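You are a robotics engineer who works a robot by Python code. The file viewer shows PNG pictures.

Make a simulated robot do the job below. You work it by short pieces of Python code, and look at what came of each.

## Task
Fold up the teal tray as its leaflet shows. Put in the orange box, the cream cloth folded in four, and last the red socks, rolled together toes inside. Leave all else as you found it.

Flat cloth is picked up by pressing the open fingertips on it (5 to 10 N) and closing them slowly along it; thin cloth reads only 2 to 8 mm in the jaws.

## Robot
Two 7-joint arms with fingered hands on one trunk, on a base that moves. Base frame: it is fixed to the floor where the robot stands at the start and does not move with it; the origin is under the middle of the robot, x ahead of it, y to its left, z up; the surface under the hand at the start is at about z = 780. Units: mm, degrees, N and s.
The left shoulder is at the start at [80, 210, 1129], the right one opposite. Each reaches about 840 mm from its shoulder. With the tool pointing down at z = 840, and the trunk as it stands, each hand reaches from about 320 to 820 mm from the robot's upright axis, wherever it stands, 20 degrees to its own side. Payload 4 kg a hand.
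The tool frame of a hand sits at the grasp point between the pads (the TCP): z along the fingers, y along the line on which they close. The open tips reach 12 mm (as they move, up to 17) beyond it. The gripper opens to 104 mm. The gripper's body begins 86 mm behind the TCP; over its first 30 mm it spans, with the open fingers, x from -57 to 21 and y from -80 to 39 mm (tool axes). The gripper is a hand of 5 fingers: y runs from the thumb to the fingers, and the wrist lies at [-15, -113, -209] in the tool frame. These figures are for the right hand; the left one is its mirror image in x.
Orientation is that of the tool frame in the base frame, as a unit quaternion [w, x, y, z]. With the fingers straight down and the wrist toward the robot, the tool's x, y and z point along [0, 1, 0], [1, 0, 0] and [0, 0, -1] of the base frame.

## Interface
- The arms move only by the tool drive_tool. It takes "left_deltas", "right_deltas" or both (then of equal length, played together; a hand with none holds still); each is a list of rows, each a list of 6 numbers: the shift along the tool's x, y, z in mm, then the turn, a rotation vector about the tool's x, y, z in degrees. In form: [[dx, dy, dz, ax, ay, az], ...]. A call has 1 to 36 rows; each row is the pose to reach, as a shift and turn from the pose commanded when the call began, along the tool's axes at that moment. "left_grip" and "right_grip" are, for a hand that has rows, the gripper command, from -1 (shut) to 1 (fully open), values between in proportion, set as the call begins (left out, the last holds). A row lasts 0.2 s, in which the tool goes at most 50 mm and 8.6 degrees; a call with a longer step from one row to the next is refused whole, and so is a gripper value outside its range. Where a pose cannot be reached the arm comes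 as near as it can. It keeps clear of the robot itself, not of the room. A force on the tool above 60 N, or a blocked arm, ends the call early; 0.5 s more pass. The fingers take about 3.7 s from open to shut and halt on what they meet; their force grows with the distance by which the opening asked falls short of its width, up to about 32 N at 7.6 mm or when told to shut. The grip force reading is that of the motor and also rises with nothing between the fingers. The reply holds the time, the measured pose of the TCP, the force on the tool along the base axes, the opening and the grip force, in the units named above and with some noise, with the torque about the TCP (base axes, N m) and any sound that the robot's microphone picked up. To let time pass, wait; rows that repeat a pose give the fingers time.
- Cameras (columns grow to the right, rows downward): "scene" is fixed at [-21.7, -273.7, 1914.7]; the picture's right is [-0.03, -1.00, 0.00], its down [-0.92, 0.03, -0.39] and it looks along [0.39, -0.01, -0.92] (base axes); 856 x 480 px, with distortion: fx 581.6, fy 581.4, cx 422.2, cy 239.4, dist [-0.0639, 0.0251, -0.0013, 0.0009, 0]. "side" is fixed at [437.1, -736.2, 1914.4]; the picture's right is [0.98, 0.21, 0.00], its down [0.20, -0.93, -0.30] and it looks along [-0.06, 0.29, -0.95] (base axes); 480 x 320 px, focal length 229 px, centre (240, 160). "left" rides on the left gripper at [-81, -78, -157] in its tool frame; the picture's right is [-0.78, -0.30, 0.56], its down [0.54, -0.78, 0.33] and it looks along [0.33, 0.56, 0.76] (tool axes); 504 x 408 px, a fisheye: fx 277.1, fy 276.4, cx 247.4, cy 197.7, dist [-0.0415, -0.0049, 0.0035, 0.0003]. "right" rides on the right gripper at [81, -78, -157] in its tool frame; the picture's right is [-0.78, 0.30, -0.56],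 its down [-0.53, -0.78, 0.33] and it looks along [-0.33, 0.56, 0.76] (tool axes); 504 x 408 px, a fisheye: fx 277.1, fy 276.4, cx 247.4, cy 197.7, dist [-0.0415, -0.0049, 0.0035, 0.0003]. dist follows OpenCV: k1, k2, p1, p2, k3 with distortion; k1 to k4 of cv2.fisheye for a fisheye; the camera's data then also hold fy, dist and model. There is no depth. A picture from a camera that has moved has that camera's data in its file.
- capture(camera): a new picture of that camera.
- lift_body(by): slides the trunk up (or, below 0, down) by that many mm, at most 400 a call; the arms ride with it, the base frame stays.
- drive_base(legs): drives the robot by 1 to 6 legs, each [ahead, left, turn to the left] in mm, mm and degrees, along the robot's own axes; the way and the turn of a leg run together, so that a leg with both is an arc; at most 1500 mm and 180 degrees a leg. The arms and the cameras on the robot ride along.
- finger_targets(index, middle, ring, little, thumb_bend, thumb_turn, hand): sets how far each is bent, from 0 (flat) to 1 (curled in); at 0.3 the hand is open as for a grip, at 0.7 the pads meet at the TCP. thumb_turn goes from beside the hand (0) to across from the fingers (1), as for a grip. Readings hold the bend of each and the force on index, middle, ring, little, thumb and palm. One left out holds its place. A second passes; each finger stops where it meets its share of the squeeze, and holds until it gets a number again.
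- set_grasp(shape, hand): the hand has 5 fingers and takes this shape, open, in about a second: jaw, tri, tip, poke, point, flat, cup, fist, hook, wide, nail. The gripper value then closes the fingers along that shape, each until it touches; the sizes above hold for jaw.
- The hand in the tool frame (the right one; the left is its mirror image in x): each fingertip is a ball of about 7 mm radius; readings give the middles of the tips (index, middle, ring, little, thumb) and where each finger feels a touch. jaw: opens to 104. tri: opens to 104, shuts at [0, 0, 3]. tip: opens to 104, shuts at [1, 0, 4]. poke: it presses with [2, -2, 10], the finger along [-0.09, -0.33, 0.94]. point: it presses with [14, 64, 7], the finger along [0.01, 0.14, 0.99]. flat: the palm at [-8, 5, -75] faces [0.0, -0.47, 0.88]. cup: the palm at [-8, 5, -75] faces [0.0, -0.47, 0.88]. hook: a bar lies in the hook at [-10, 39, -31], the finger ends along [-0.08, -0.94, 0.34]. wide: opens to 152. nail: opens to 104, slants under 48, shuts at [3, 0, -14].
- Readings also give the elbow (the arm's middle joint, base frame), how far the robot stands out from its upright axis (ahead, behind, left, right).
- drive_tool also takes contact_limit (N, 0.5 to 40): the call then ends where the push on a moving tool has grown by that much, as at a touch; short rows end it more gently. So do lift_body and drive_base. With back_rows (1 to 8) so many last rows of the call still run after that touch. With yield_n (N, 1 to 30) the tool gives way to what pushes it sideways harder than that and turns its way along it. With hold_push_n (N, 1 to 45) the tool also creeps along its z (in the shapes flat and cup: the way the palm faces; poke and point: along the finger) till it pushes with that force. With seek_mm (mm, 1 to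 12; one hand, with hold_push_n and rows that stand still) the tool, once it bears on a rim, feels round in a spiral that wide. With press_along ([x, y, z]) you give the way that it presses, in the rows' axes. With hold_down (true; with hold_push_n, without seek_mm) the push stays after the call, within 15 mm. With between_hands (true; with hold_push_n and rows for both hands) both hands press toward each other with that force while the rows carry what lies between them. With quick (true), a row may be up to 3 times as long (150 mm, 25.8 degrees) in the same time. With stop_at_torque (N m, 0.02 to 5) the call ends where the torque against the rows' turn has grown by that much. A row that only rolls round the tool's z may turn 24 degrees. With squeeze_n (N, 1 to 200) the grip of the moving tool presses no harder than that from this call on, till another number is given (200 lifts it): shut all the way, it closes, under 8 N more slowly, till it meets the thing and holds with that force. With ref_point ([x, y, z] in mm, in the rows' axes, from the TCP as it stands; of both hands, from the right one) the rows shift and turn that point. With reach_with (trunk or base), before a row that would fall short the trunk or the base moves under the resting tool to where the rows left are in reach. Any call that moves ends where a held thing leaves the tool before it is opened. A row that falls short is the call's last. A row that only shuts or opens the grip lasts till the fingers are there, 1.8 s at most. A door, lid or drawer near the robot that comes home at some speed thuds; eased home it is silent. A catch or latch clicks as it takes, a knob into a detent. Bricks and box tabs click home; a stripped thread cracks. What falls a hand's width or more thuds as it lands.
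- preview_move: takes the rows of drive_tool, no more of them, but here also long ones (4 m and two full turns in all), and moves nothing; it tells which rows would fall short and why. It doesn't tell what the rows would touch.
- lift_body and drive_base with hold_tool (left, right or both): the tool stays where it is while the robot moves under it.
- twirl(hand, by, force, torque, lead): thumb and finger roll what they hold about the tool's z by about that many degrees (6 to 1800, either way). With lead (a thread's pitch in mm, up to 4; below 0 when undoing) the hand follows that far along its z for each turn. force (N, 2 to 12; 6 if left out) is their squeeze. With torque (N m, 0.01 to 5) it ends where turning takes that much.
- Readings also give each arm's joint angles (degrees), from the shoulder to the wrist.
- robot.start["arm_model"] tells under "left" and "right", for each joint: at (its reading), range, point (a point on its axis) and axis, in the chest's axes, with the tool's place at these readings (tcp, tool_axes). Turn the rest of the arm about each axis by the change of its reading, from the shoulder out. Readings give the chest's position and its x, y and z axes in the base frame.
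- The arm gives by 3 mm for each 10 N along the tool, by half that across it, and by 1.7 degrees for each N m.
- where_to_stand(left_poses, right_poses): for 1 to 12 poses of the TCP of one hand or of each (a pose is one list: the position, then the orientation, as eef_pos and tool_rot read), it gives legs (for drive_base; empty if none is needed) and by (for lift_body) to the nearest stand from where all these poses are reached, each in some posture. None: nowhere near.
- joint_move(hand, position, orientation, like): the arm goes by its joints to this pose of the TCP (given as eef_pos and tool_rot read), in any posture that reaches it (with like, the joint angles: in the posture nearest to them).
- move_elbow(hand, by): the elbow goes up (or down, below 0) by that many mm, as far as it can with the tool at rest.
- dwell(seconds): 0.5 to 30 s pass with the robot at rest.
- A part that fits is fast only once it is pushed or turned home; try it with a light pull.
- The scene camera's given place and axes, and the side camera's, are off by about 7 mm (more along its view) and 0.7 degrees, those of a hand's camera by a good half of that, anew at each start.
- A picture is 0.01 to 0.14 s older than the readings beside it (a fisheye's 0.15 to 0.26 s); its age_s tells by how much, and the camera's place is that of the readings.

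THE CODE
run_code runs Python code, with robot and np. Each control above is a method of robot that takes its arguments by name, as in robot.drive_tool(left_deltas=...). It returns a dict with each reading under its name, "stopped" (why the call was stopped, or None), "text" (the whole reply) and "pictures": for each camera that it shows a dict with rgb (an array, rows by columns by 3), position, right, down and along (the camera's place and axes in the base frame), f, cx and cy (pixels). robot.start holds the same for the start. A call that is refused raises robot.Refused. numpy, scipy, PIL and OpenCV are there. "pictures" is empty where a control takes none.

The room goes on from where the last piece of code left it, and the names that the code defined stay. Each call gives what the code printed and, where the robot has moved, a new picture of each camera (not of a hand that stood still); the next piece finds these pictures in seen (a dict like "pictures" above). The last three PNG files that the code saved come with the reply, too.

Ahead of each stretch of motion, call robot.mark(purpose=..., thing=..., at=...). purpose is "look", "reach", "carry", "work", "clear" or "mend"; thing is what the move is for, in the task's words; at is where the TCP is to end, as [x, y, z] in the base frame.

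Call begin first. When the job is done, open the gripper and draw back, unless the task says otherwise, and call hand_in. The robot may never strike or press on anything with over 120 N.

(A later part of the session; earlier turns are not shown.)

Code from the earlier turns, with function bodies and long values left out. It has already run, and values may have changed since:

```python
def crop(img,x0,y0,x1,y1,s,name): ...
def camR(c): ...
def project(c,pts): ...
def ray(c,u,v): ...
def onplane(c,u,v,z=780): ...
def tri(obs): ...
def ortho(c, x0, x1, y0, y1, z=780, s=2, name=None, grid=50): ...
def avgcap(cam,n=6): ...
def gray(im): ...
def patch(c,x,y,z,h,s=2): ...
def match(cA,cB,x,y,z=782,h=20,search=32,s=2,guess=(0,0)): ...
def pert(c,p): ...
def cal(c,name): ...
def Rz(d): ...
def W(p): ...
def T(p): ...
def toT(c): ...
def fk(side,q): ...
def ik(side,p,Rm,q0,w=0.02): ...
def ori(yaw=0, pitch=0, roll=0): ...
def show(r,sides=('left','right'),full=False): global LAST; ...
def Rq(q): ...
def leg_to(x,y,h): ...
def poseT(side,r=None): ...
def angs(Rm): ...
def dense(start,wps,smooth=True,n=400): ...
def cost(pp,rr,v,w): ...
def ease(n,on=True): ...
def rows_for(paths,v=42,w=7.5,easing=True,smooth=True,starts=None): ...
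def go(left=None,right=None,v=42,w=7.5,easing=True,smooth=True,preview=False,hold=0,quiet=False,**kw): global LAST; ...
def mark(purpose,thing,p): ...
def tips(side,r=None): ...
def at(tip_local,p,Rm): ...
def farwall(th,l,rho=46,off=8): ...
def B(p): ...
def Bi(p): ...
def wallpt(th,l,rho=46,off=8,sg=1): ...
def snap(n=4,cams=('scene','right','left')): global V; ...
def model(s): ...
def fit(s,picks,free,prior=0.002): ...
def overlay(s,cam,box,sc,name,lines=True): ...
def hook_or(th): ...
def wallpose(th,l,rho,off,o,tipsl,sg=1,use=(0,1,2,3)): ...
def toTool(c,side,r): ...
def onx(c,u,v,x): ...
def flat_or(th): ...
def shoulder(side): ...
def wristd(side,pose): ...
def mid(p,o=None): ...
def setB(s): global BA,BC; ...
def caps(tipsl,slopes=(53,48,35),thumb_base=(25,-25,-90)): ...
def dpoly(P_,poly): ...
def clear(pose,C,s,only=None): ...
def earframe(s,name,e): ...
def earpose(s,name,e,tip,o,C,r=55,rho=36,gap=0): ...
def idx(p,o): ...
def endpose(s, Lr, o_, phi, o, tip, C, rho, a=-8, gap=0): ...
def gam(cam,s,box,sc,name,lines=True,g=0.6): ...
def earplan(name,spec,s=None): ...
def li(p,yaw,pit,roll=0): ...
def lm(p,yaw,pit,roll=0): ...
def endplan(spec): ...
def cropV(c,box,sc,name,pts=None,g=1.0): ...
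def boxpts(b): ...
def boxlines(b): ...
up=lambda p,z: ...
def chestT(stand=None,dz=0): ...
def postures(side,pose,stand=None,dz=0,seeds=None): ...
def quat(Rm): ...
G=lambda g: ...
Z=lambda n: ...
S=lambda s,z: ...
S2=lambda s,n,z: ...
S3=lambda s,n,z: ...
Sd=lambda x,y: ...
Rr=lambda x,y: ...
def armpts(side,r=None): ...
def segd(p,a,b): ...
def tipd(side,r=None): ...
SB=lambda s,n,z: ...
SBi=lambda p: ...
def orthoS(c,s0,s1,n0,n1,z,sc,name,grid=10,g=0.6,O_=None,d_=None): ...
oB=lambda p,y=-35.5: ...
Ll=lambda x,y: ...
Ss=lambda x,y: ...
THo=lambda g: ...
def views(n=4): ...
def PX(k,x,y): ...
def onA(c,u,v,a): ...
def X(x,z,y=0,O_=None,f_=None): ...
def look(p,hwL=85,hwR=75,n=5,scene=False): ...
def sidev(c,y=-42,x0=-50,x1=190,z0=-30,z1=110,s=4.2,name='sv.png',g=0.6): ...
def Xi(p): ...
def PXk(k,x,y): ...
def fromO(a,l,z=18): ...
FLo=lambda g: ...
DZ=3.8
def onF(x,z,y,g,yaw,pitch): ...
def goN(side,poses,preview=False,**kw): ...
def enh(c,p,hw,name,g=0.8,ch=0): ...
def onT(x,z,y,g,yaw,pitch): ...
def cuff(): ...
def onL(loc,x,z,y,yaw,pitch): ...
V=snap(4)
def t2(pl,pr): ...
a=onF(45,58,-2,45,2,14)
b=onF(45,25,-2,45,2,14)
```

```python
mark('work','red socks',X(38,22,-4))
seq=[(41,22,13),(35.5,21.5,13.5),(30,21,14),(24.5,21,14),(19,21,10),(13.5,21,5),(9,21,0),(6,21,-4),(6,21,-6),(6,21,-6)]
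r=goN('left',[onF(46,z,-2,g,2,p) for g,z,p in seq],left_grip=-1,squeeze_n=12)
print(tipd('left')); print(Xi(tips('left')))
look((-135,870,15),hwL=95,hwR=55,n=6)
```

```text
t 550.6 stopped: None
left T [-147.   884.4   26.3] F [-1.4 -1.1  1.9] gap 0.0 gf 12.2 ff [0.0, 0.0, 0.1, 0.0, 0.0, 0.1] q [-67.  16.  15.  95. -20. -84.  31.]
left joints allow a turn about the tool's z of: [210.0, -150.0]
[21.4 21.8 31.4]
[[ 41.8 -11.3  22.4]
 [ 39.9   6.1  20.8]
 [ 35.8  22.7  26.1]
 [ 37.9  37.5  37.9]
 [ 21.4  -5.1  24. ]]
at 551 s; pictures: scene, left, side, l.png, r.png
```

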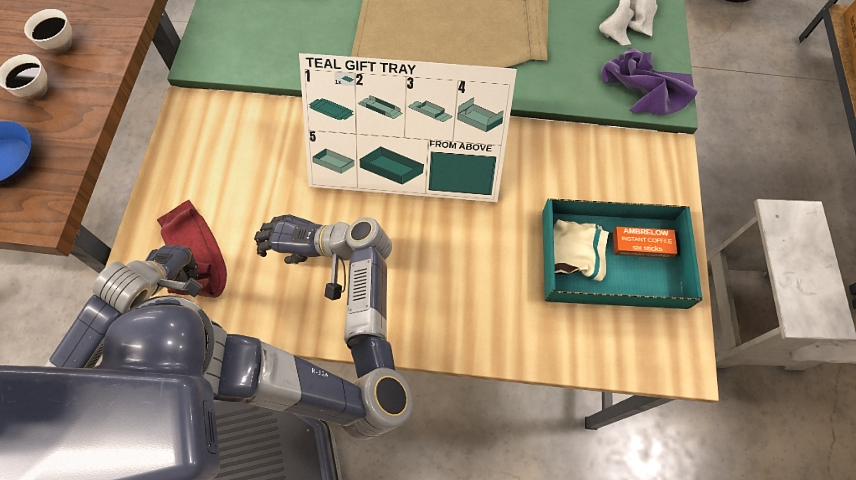

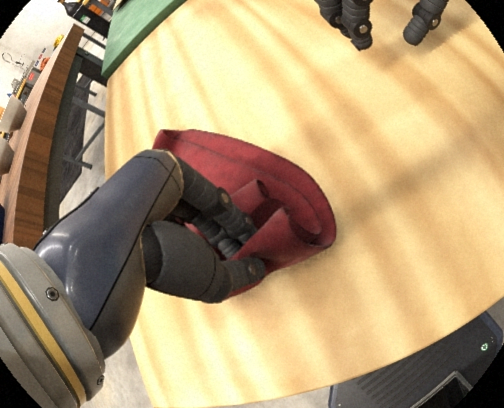

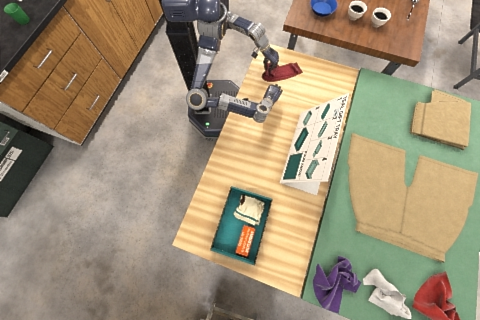

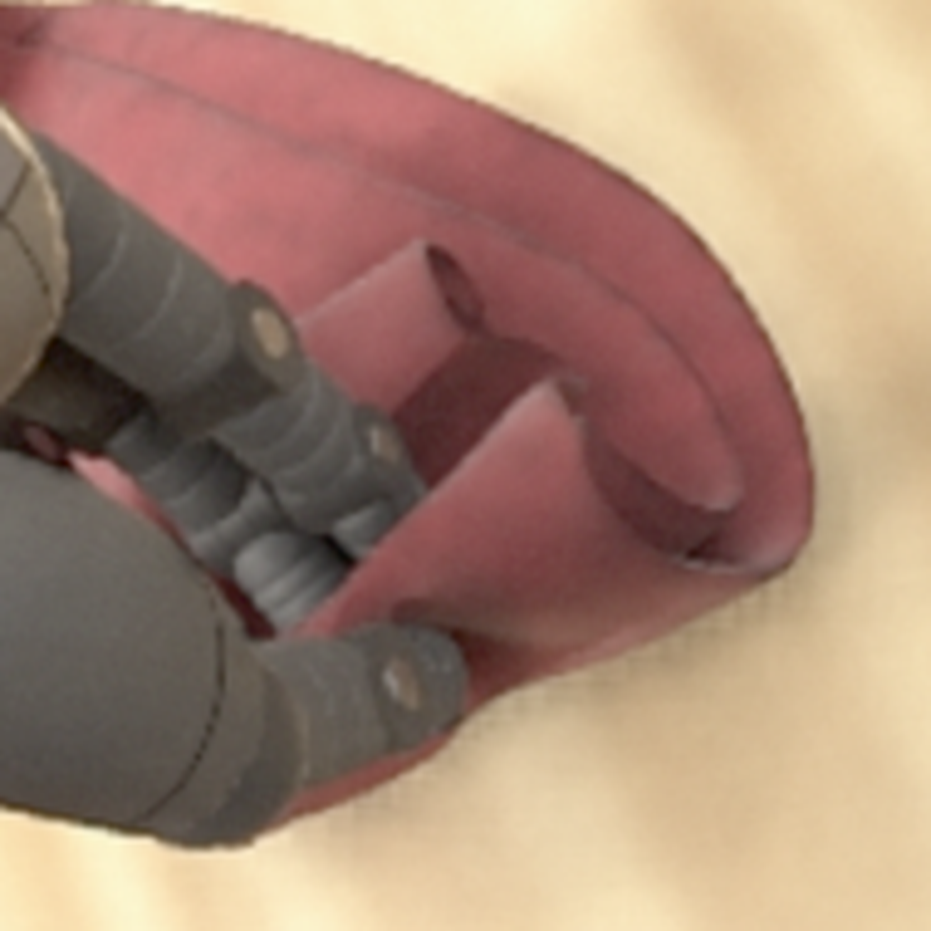

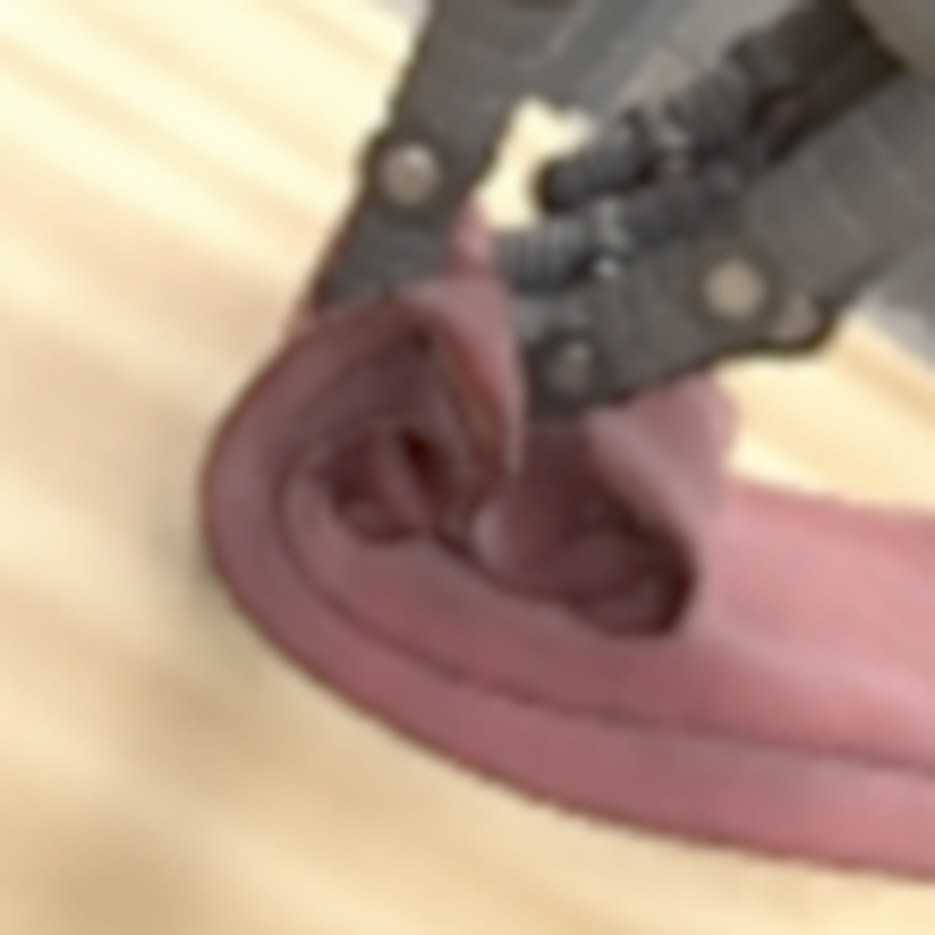

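```python
def P_(x,z,y,yaw,pitch): return (X(x,z+DZ,y),ori(yaw,pitch))
arc1=[P_(44,46,-5,5,-12),P_(60,60,-1,11,-20),P_(82,68,6,19,-28),P_(100,67,12,25,-34)]
arc2=[P_(124,56,21,33,-42),P_(142,42,29,38,-46)]
go(left=arc1+arc2,preview=True)
mark('work','red socks',arc1[-1][0])
r=go(left=arc1,v=14,w=5,squeeze_n=15)
print(tipd('left'))
look((-100,880,30),hwL=105,hwR=65,n=6)
```

```text
9 rows; every row is in reach
left fingertips at the last pose, as now bent (base frame): [[500.0, 198.0, 813.0], [489.0, 212.0, 815.0], [482.0, 227.0, 821.0], [483.0, 245.0, 828.0], [485.0, 197.0, 829.0]]
t 553.1 stopped: None
left T [-83.  901.3  66.2] F [-2.1 -1.7  3. ] gap 0.0 gf 15.2 ff [0.0, 0.1, 0.1, 0.0, 0.0, 0.0] q [ -53.   46.   24.   64.  -20. -105.   35.]
left joints allow a turn about the tool's z of: [120.0, -60.0]
[20.9 21.8 31.4]
at 553 s; pictures: scene, left, side, l.png, r.png
```

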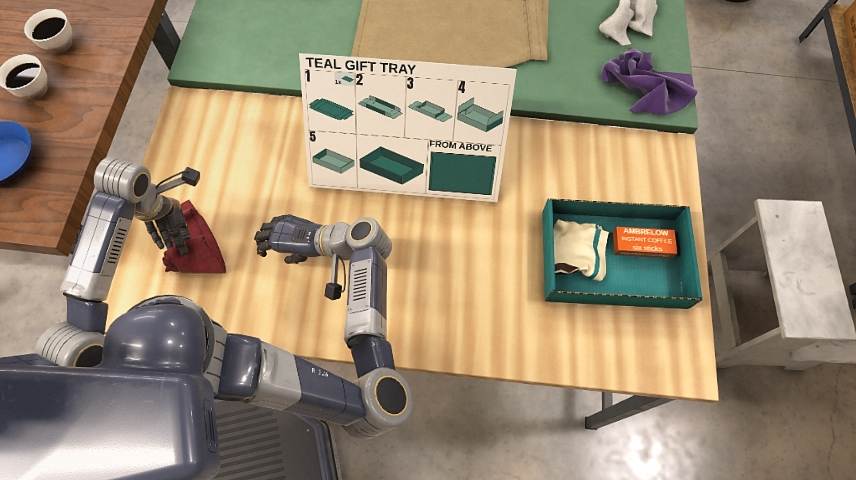

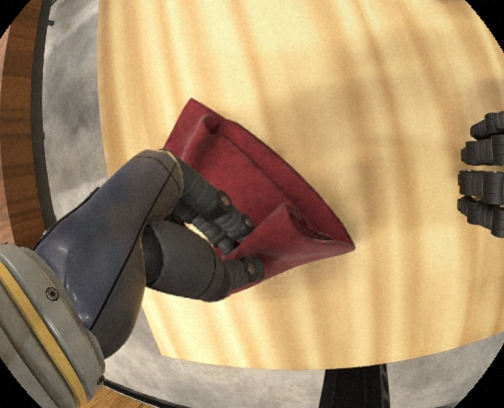

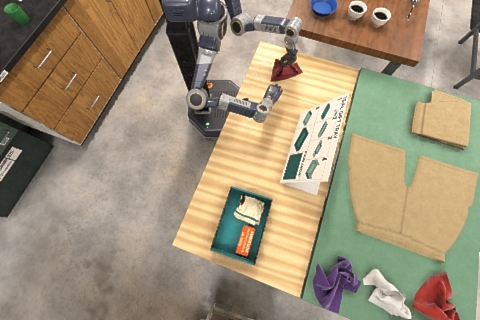

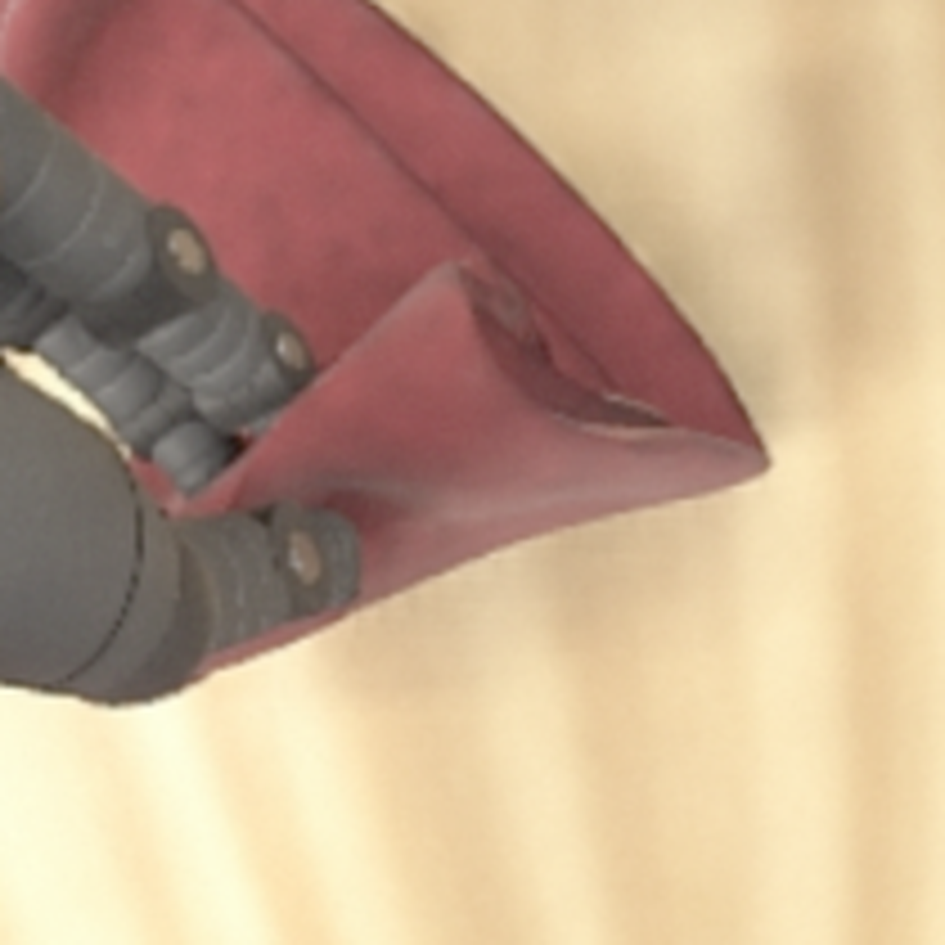

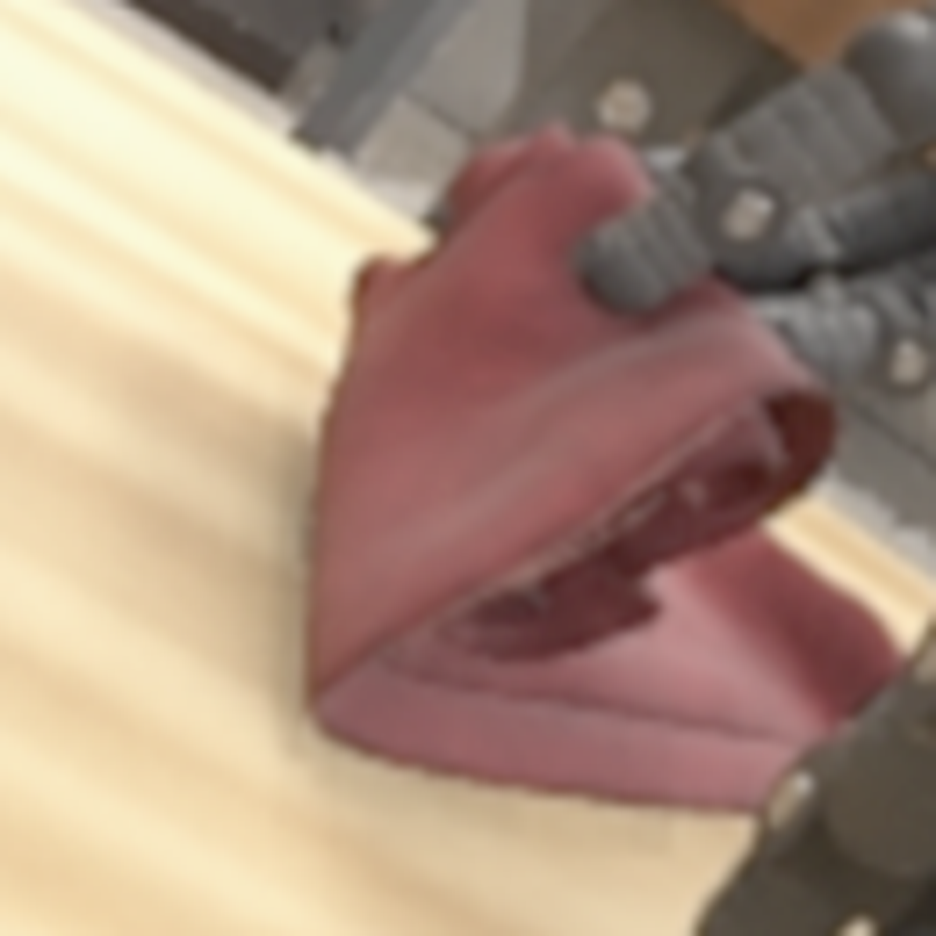

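```python
arc2=[P_(122,58,21,32,-41),P_(140,44,31,38,-46)]
mark('work','red socks',arc2[-1][0])
r=go(left=arc2,v=14,w=5)
print(tipd('left')); print(np.round(tips('left')))
look((-65,900,25),hwL=105,hwR=60,n=6,scene=True)
```

```text
t 554.5 stopped: None
left T [-43.2 920.   43.4] F [-3.8 -0.7  4.5] gap 0.0 gf 15.5 ff [0.1, 0.0, 0.1, 0.2, 0.1, 0.0] q [ -42.   56.   30.   41.  -18. -100.   42.]
left joints allow a turn about the tool's z of: [100.0, -30.0]
[20.9 21.8 31.4]
[[-39. 915.  36.]
 [-50. 929.  36.]
 [-60. 943.  43.]
 [-62. 960.  50.]
 [-54. 913.  51.]]
at 556 s; pictures: scene, left, side, l.png, r.png, s.png
```

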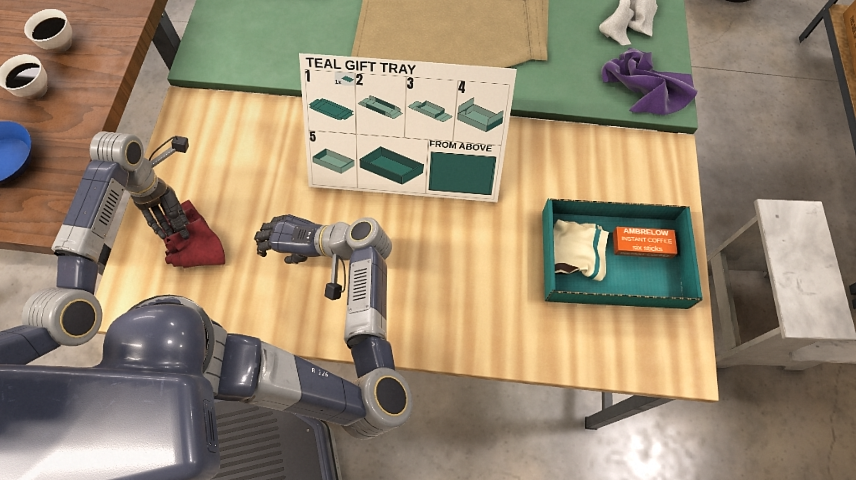

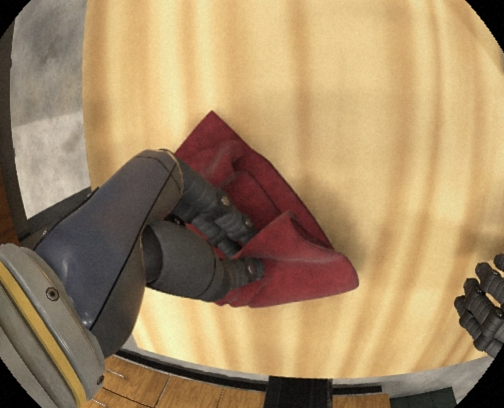

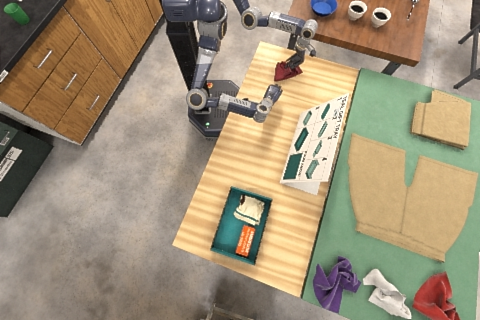

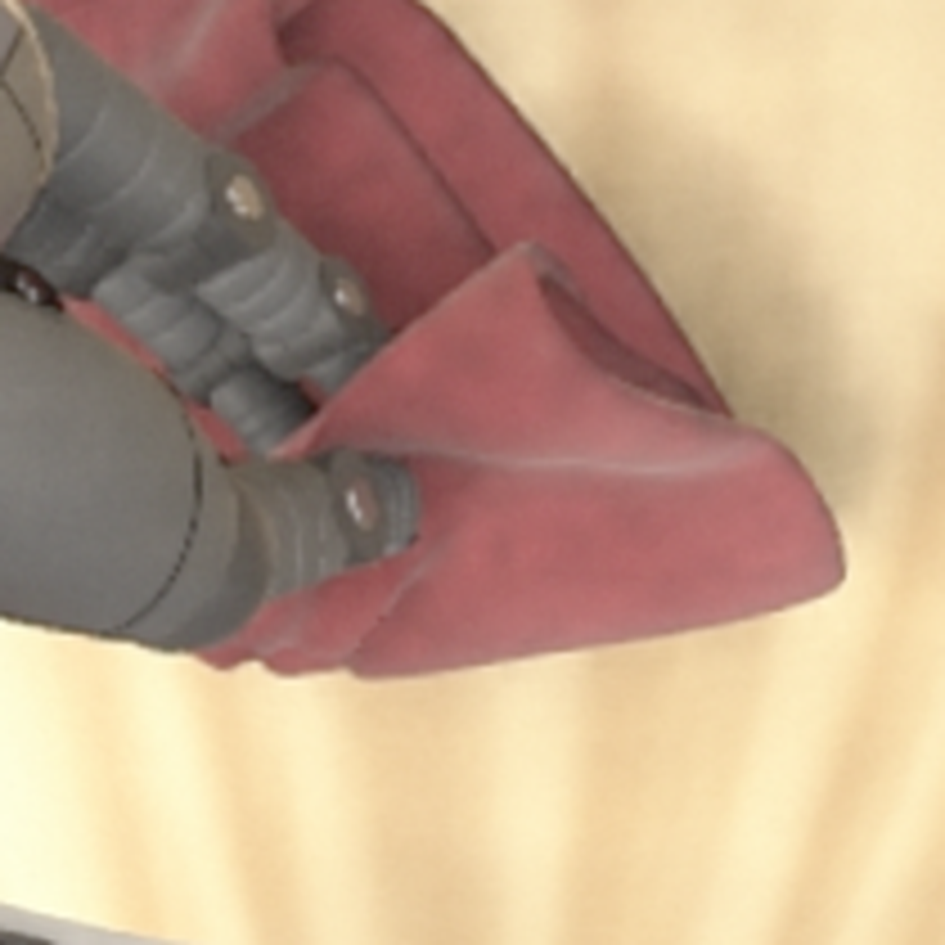

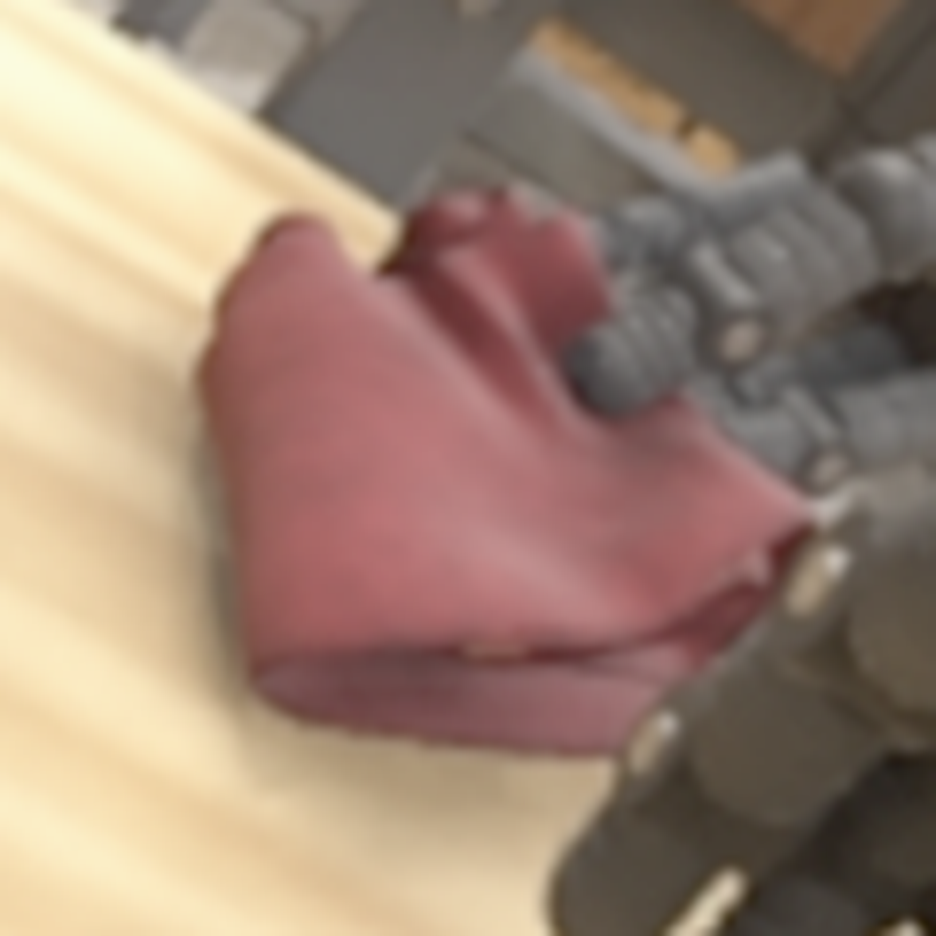

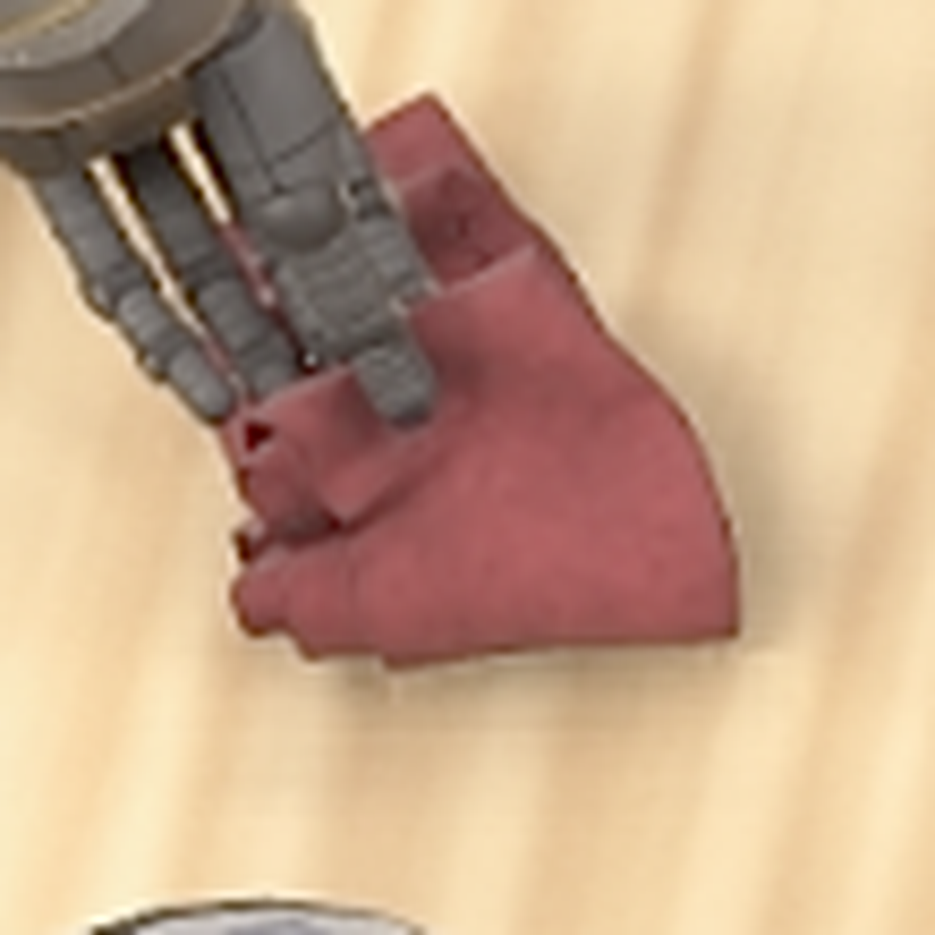

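```python
O=np.array([-43.,921.]); fd=35
for dx,z,p in ((14,39,-44),(20,38,-42),(14,39,-40)):
    go(left=[P_(dx,z,0,38,p)],preview=True)
snap(8)
ortho(V['scene'],-150,80,790,1030,15,3.8,'o.png',20)
ortho(V['left'],-150,80,790,1030,15,3.8,'o2.png',20)
```

```text
1 rows; every row is in reach
left fingertips at the last pose, as now bent (base frame): [[510.0, 206.0, 811.0], [501.0, 222.0, 811.0], [493.0, 235.0, 818.0], [494.0, 253.0, 826.0], [495.0, 205.0, 825.0]]
1 rows; every row is in reach
left fingertips at the last pose, as now bent (base frame): [[516.0, 209.0, 810.0], [507.0, 224.0, 810.0], [498.0, 238.0, 817.0], [499.0, 256.0, 825.0], [501.0, 208.0, 824.0]]
1 rows; every row is in reach
left fingertips at the last pose, as now bent (base frame): [[510.0, 206.0, 811.0], [501.0, 222.0, 811.0], [493.0, 235.0, 818.0], [494.0, 253.0, 826.0], [495.0, 205.0, 824.0]]
at 558 s; pictures: scene, side, o.png, o2.png
```

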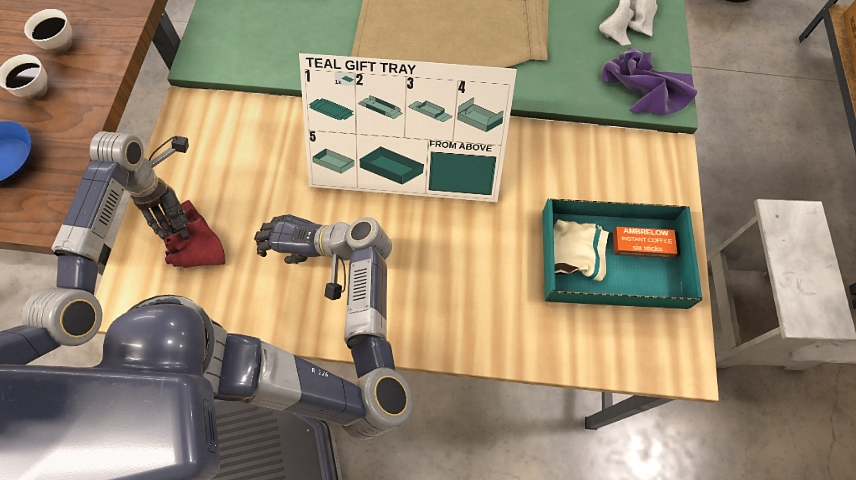

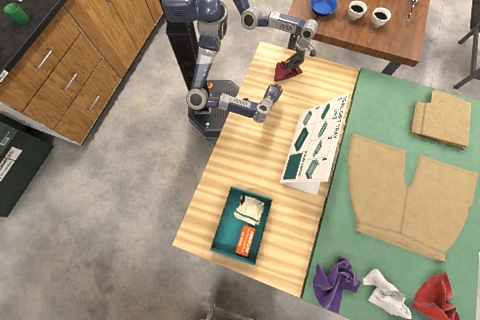

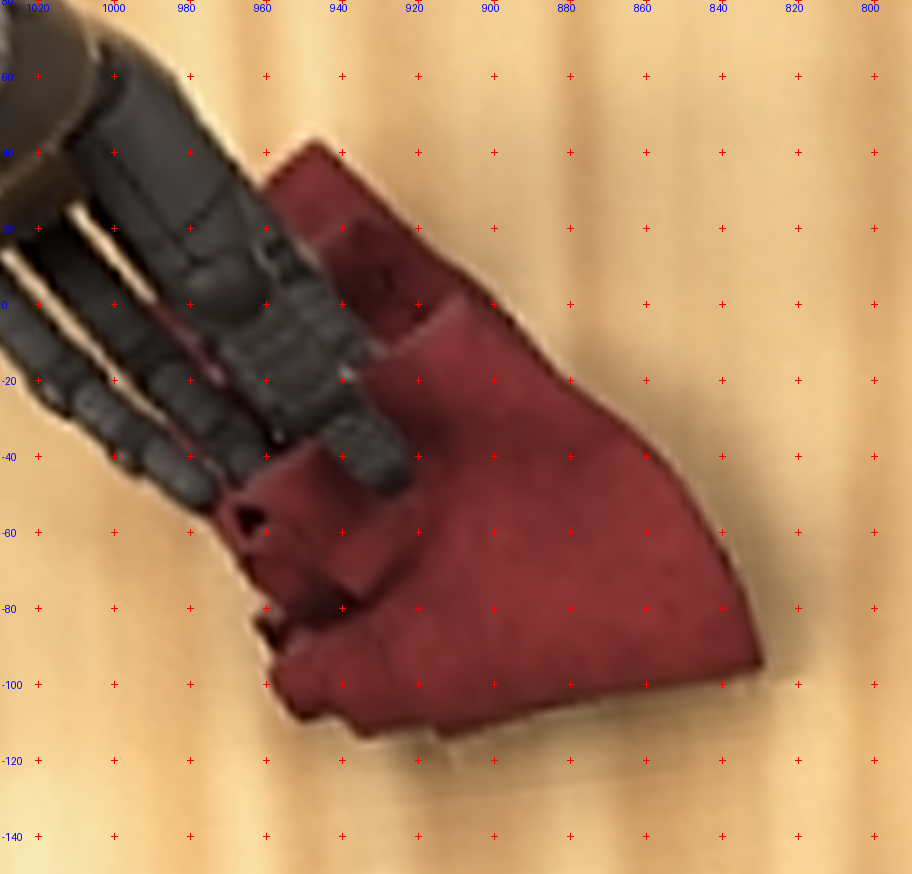

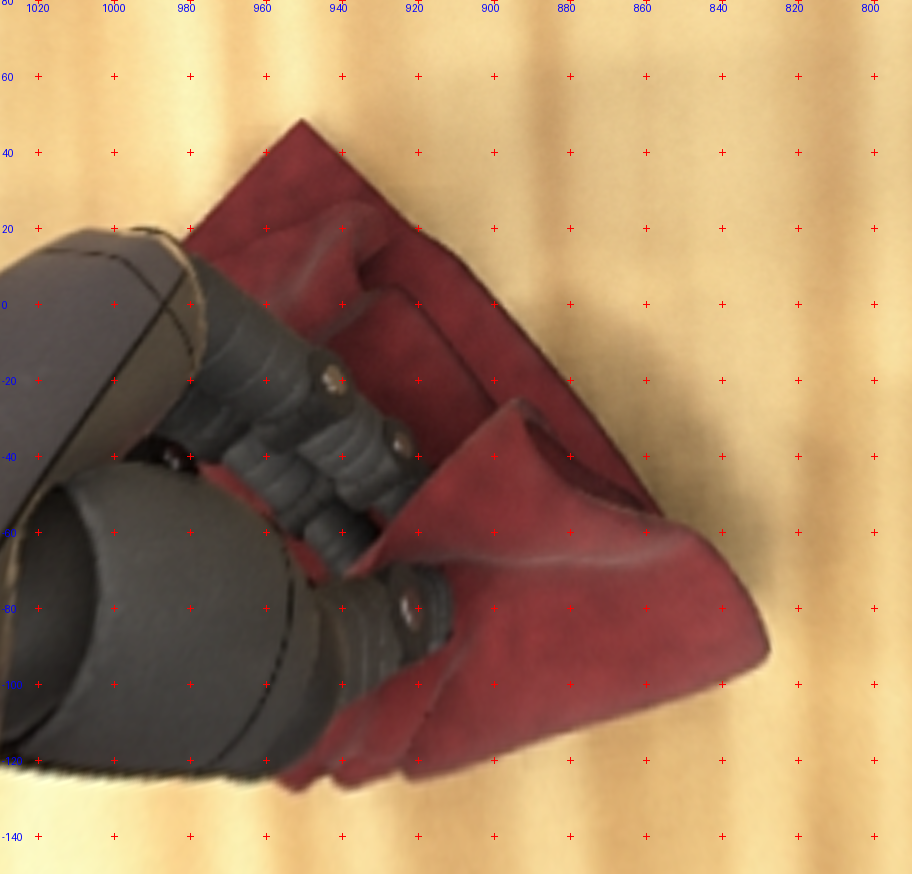

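```python
mark('work','red socks',X(20,38,1))
r=go(left=[P_(11,43,0.5,39,-44),P_(20,38,1,40,-42)],v=10,w=5)
print(tipd('left')); print(np.round(tips('left')))
look((-55,905,25),hwL=115,hwR=60,n=6,scene=True)
```

```text
t 558.6 stopped: None
left T [-27.3 933.   37.2] F [-1.1 -3.1  5.8] gap 0.0 gf 15.5 ff [0.0, 0.0, 0.0, 0.0, 0.0, 0.0] q [-41.  56.  28.  40. -20. -96.  44.]
left joints allow a turn about the tool's z of: [100.0, -20.0]
[20.9 21.8 31.4]
[[-23. 928.  30.]
 [-35. 942.  30.]
 [-45. 955.  37.]
 [-48. 972.  45.]
 [-38. 925.  44.]]
at 561 s; pictures: scene, left, side, l.png, r.png, s.png
```

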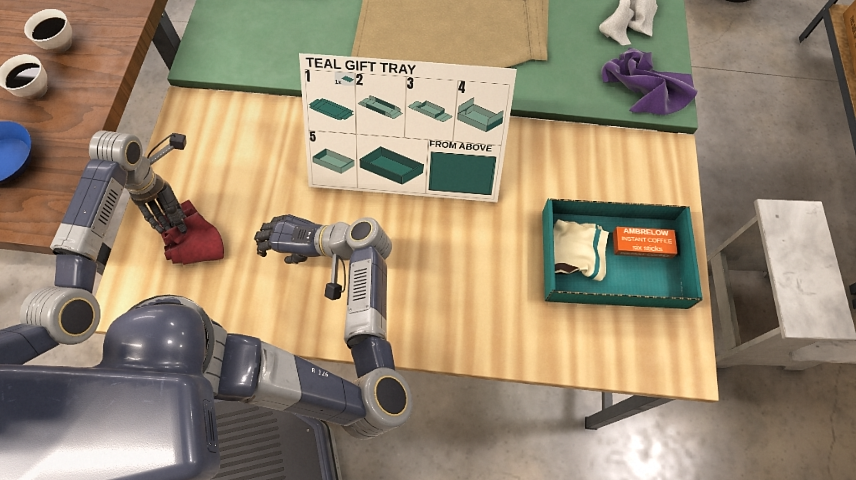

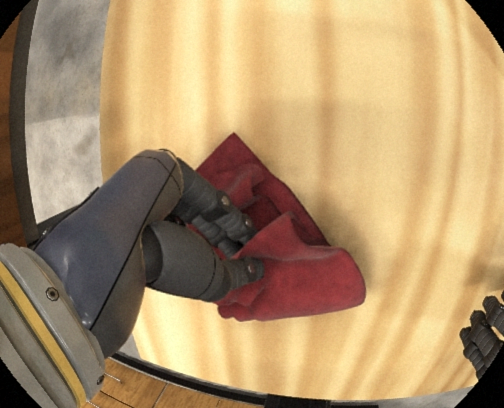

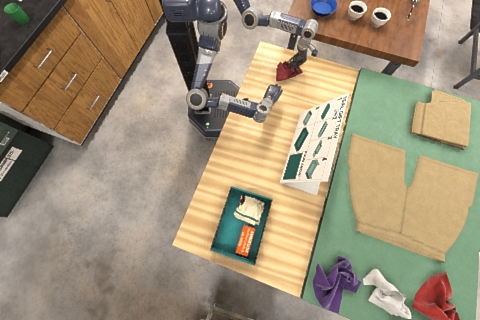

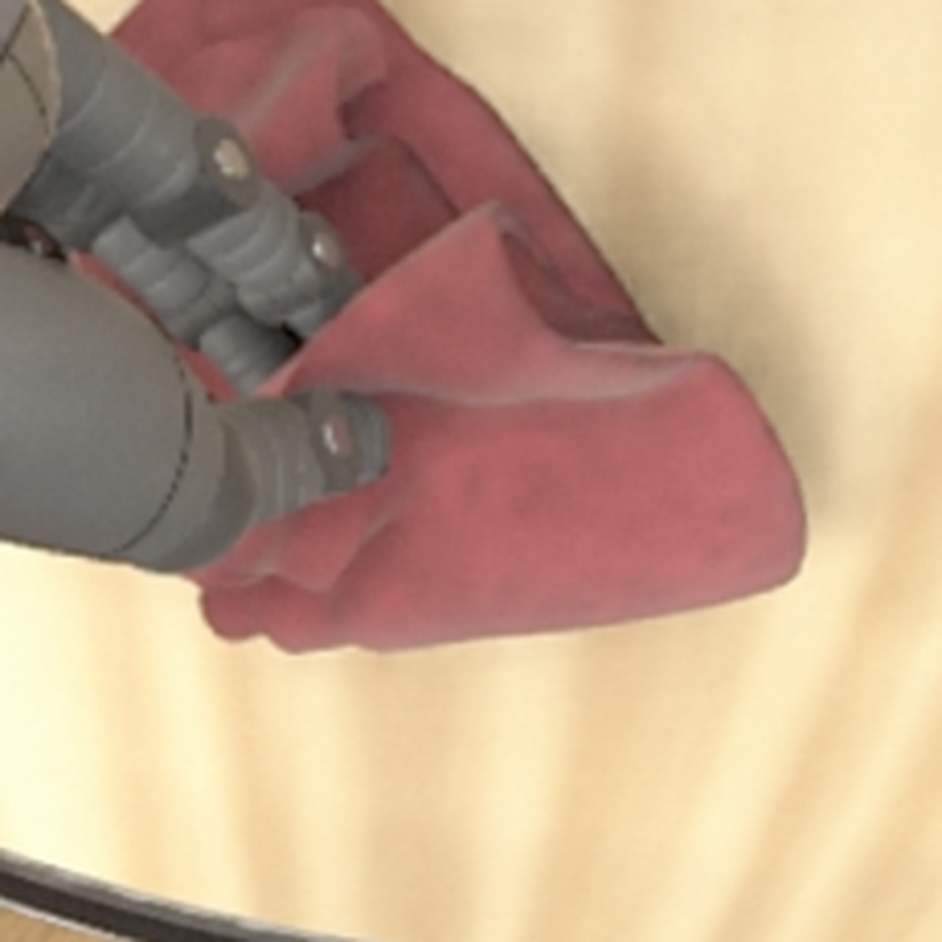

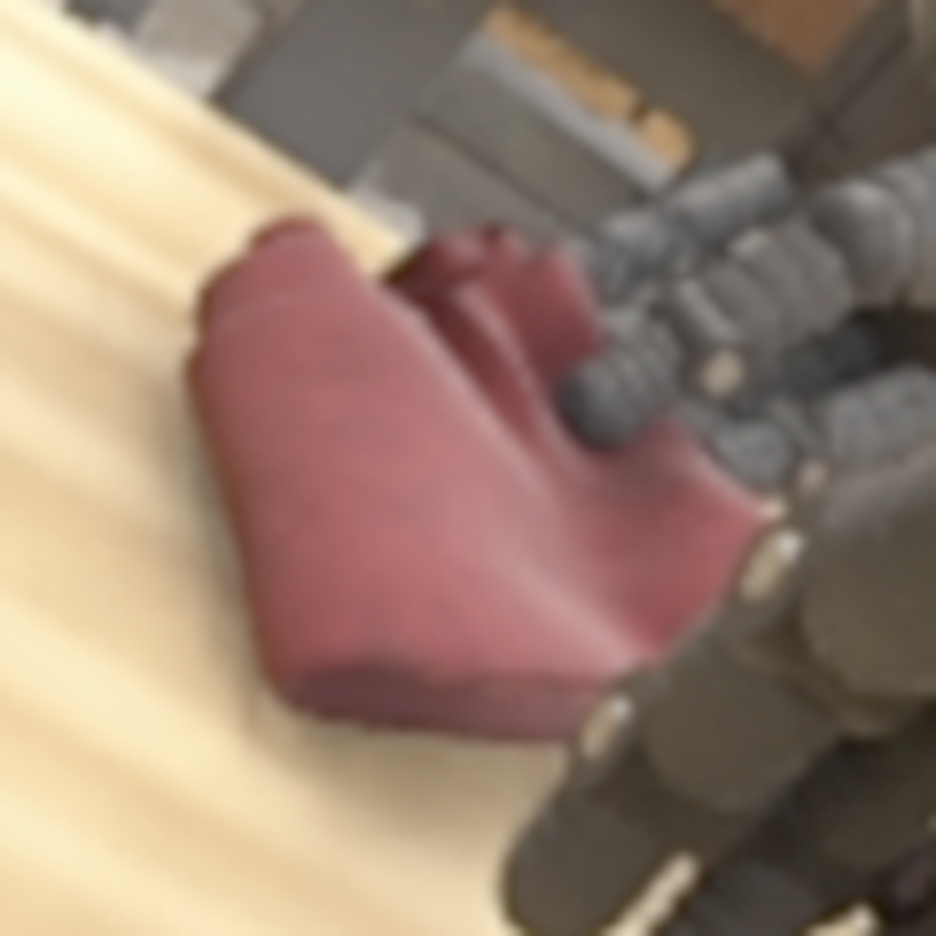

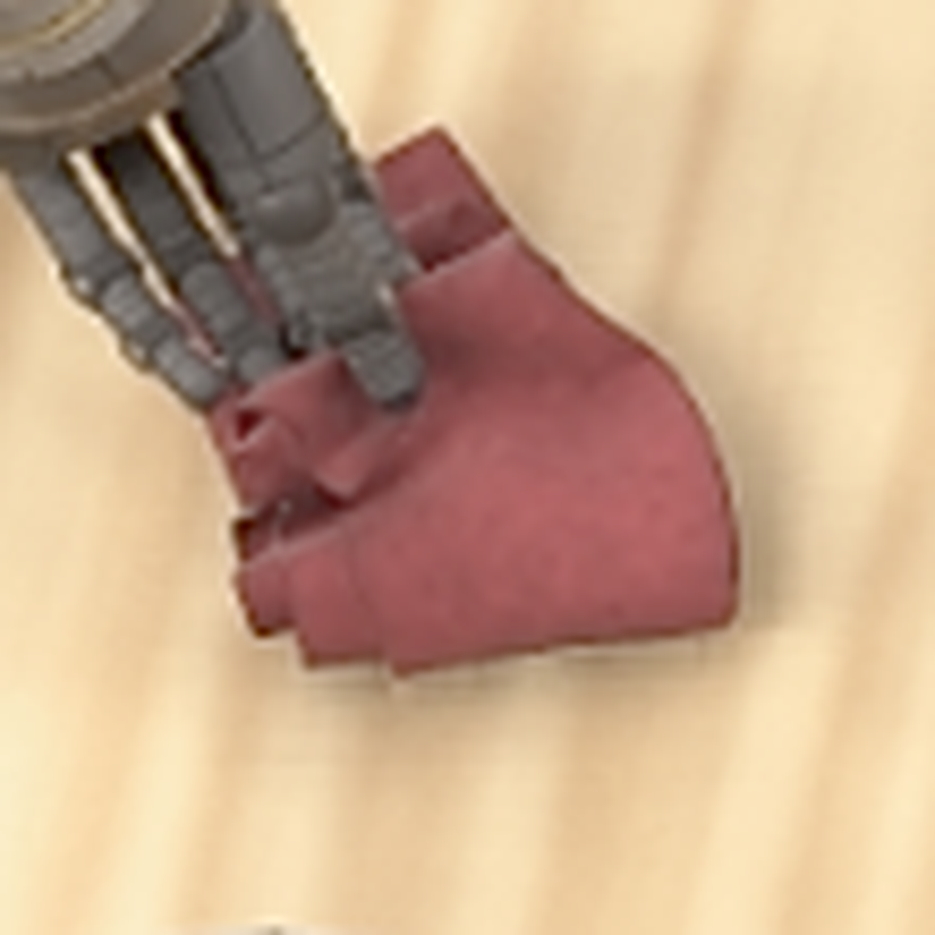

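```python
mark('clear','red socks',X(25,95,0))
rel=[P_(22,39,1,40,-41),P_(25,41,1,40,-40),P_(29,43,1,40,-38),P_(34,46,1,40,-35),P_(40,51,1,40,-31)]
r=goN('left',rel,left_grip=G(27))
r=go(left=[P_(47,66,1,40,-22),P_(30,96,0,34,-4),P_(-35,84,-6,25,13)],left_grip=G(40),v=30)
look((-65,905,20),hwL=120,hwR=60,n=8,scene=True)
```

```text
t 562.0 stopped: None
left T [-10.9 944.1  49.8] F [-4.4 -1.5  3.4] gap 26.8 gf 0.1 ff [0.1, 0.1, 0.1, 0.0, 0.0, 0.0] q [-44.  54.  24.  48. -24. -94.  46.]
left joints allow a turn about the tool's z of: [110.0, -30.0]
t 564.2 stopped: None
left T [-68.3 895.3  83.3] F [-1.2  2.8  1.6] gap 39.6 gf 0.0 ff [0.0, 0.1, 0.0, 0.0, 0.0, 0.1] q [-62.  25.   4.  85. -45. -85.  57.]
left joints allow a turn about the tool's z of: [240.0, -120.0]
at 564 s; pictures: scene, left, side, l.png, r.png, s.png
```

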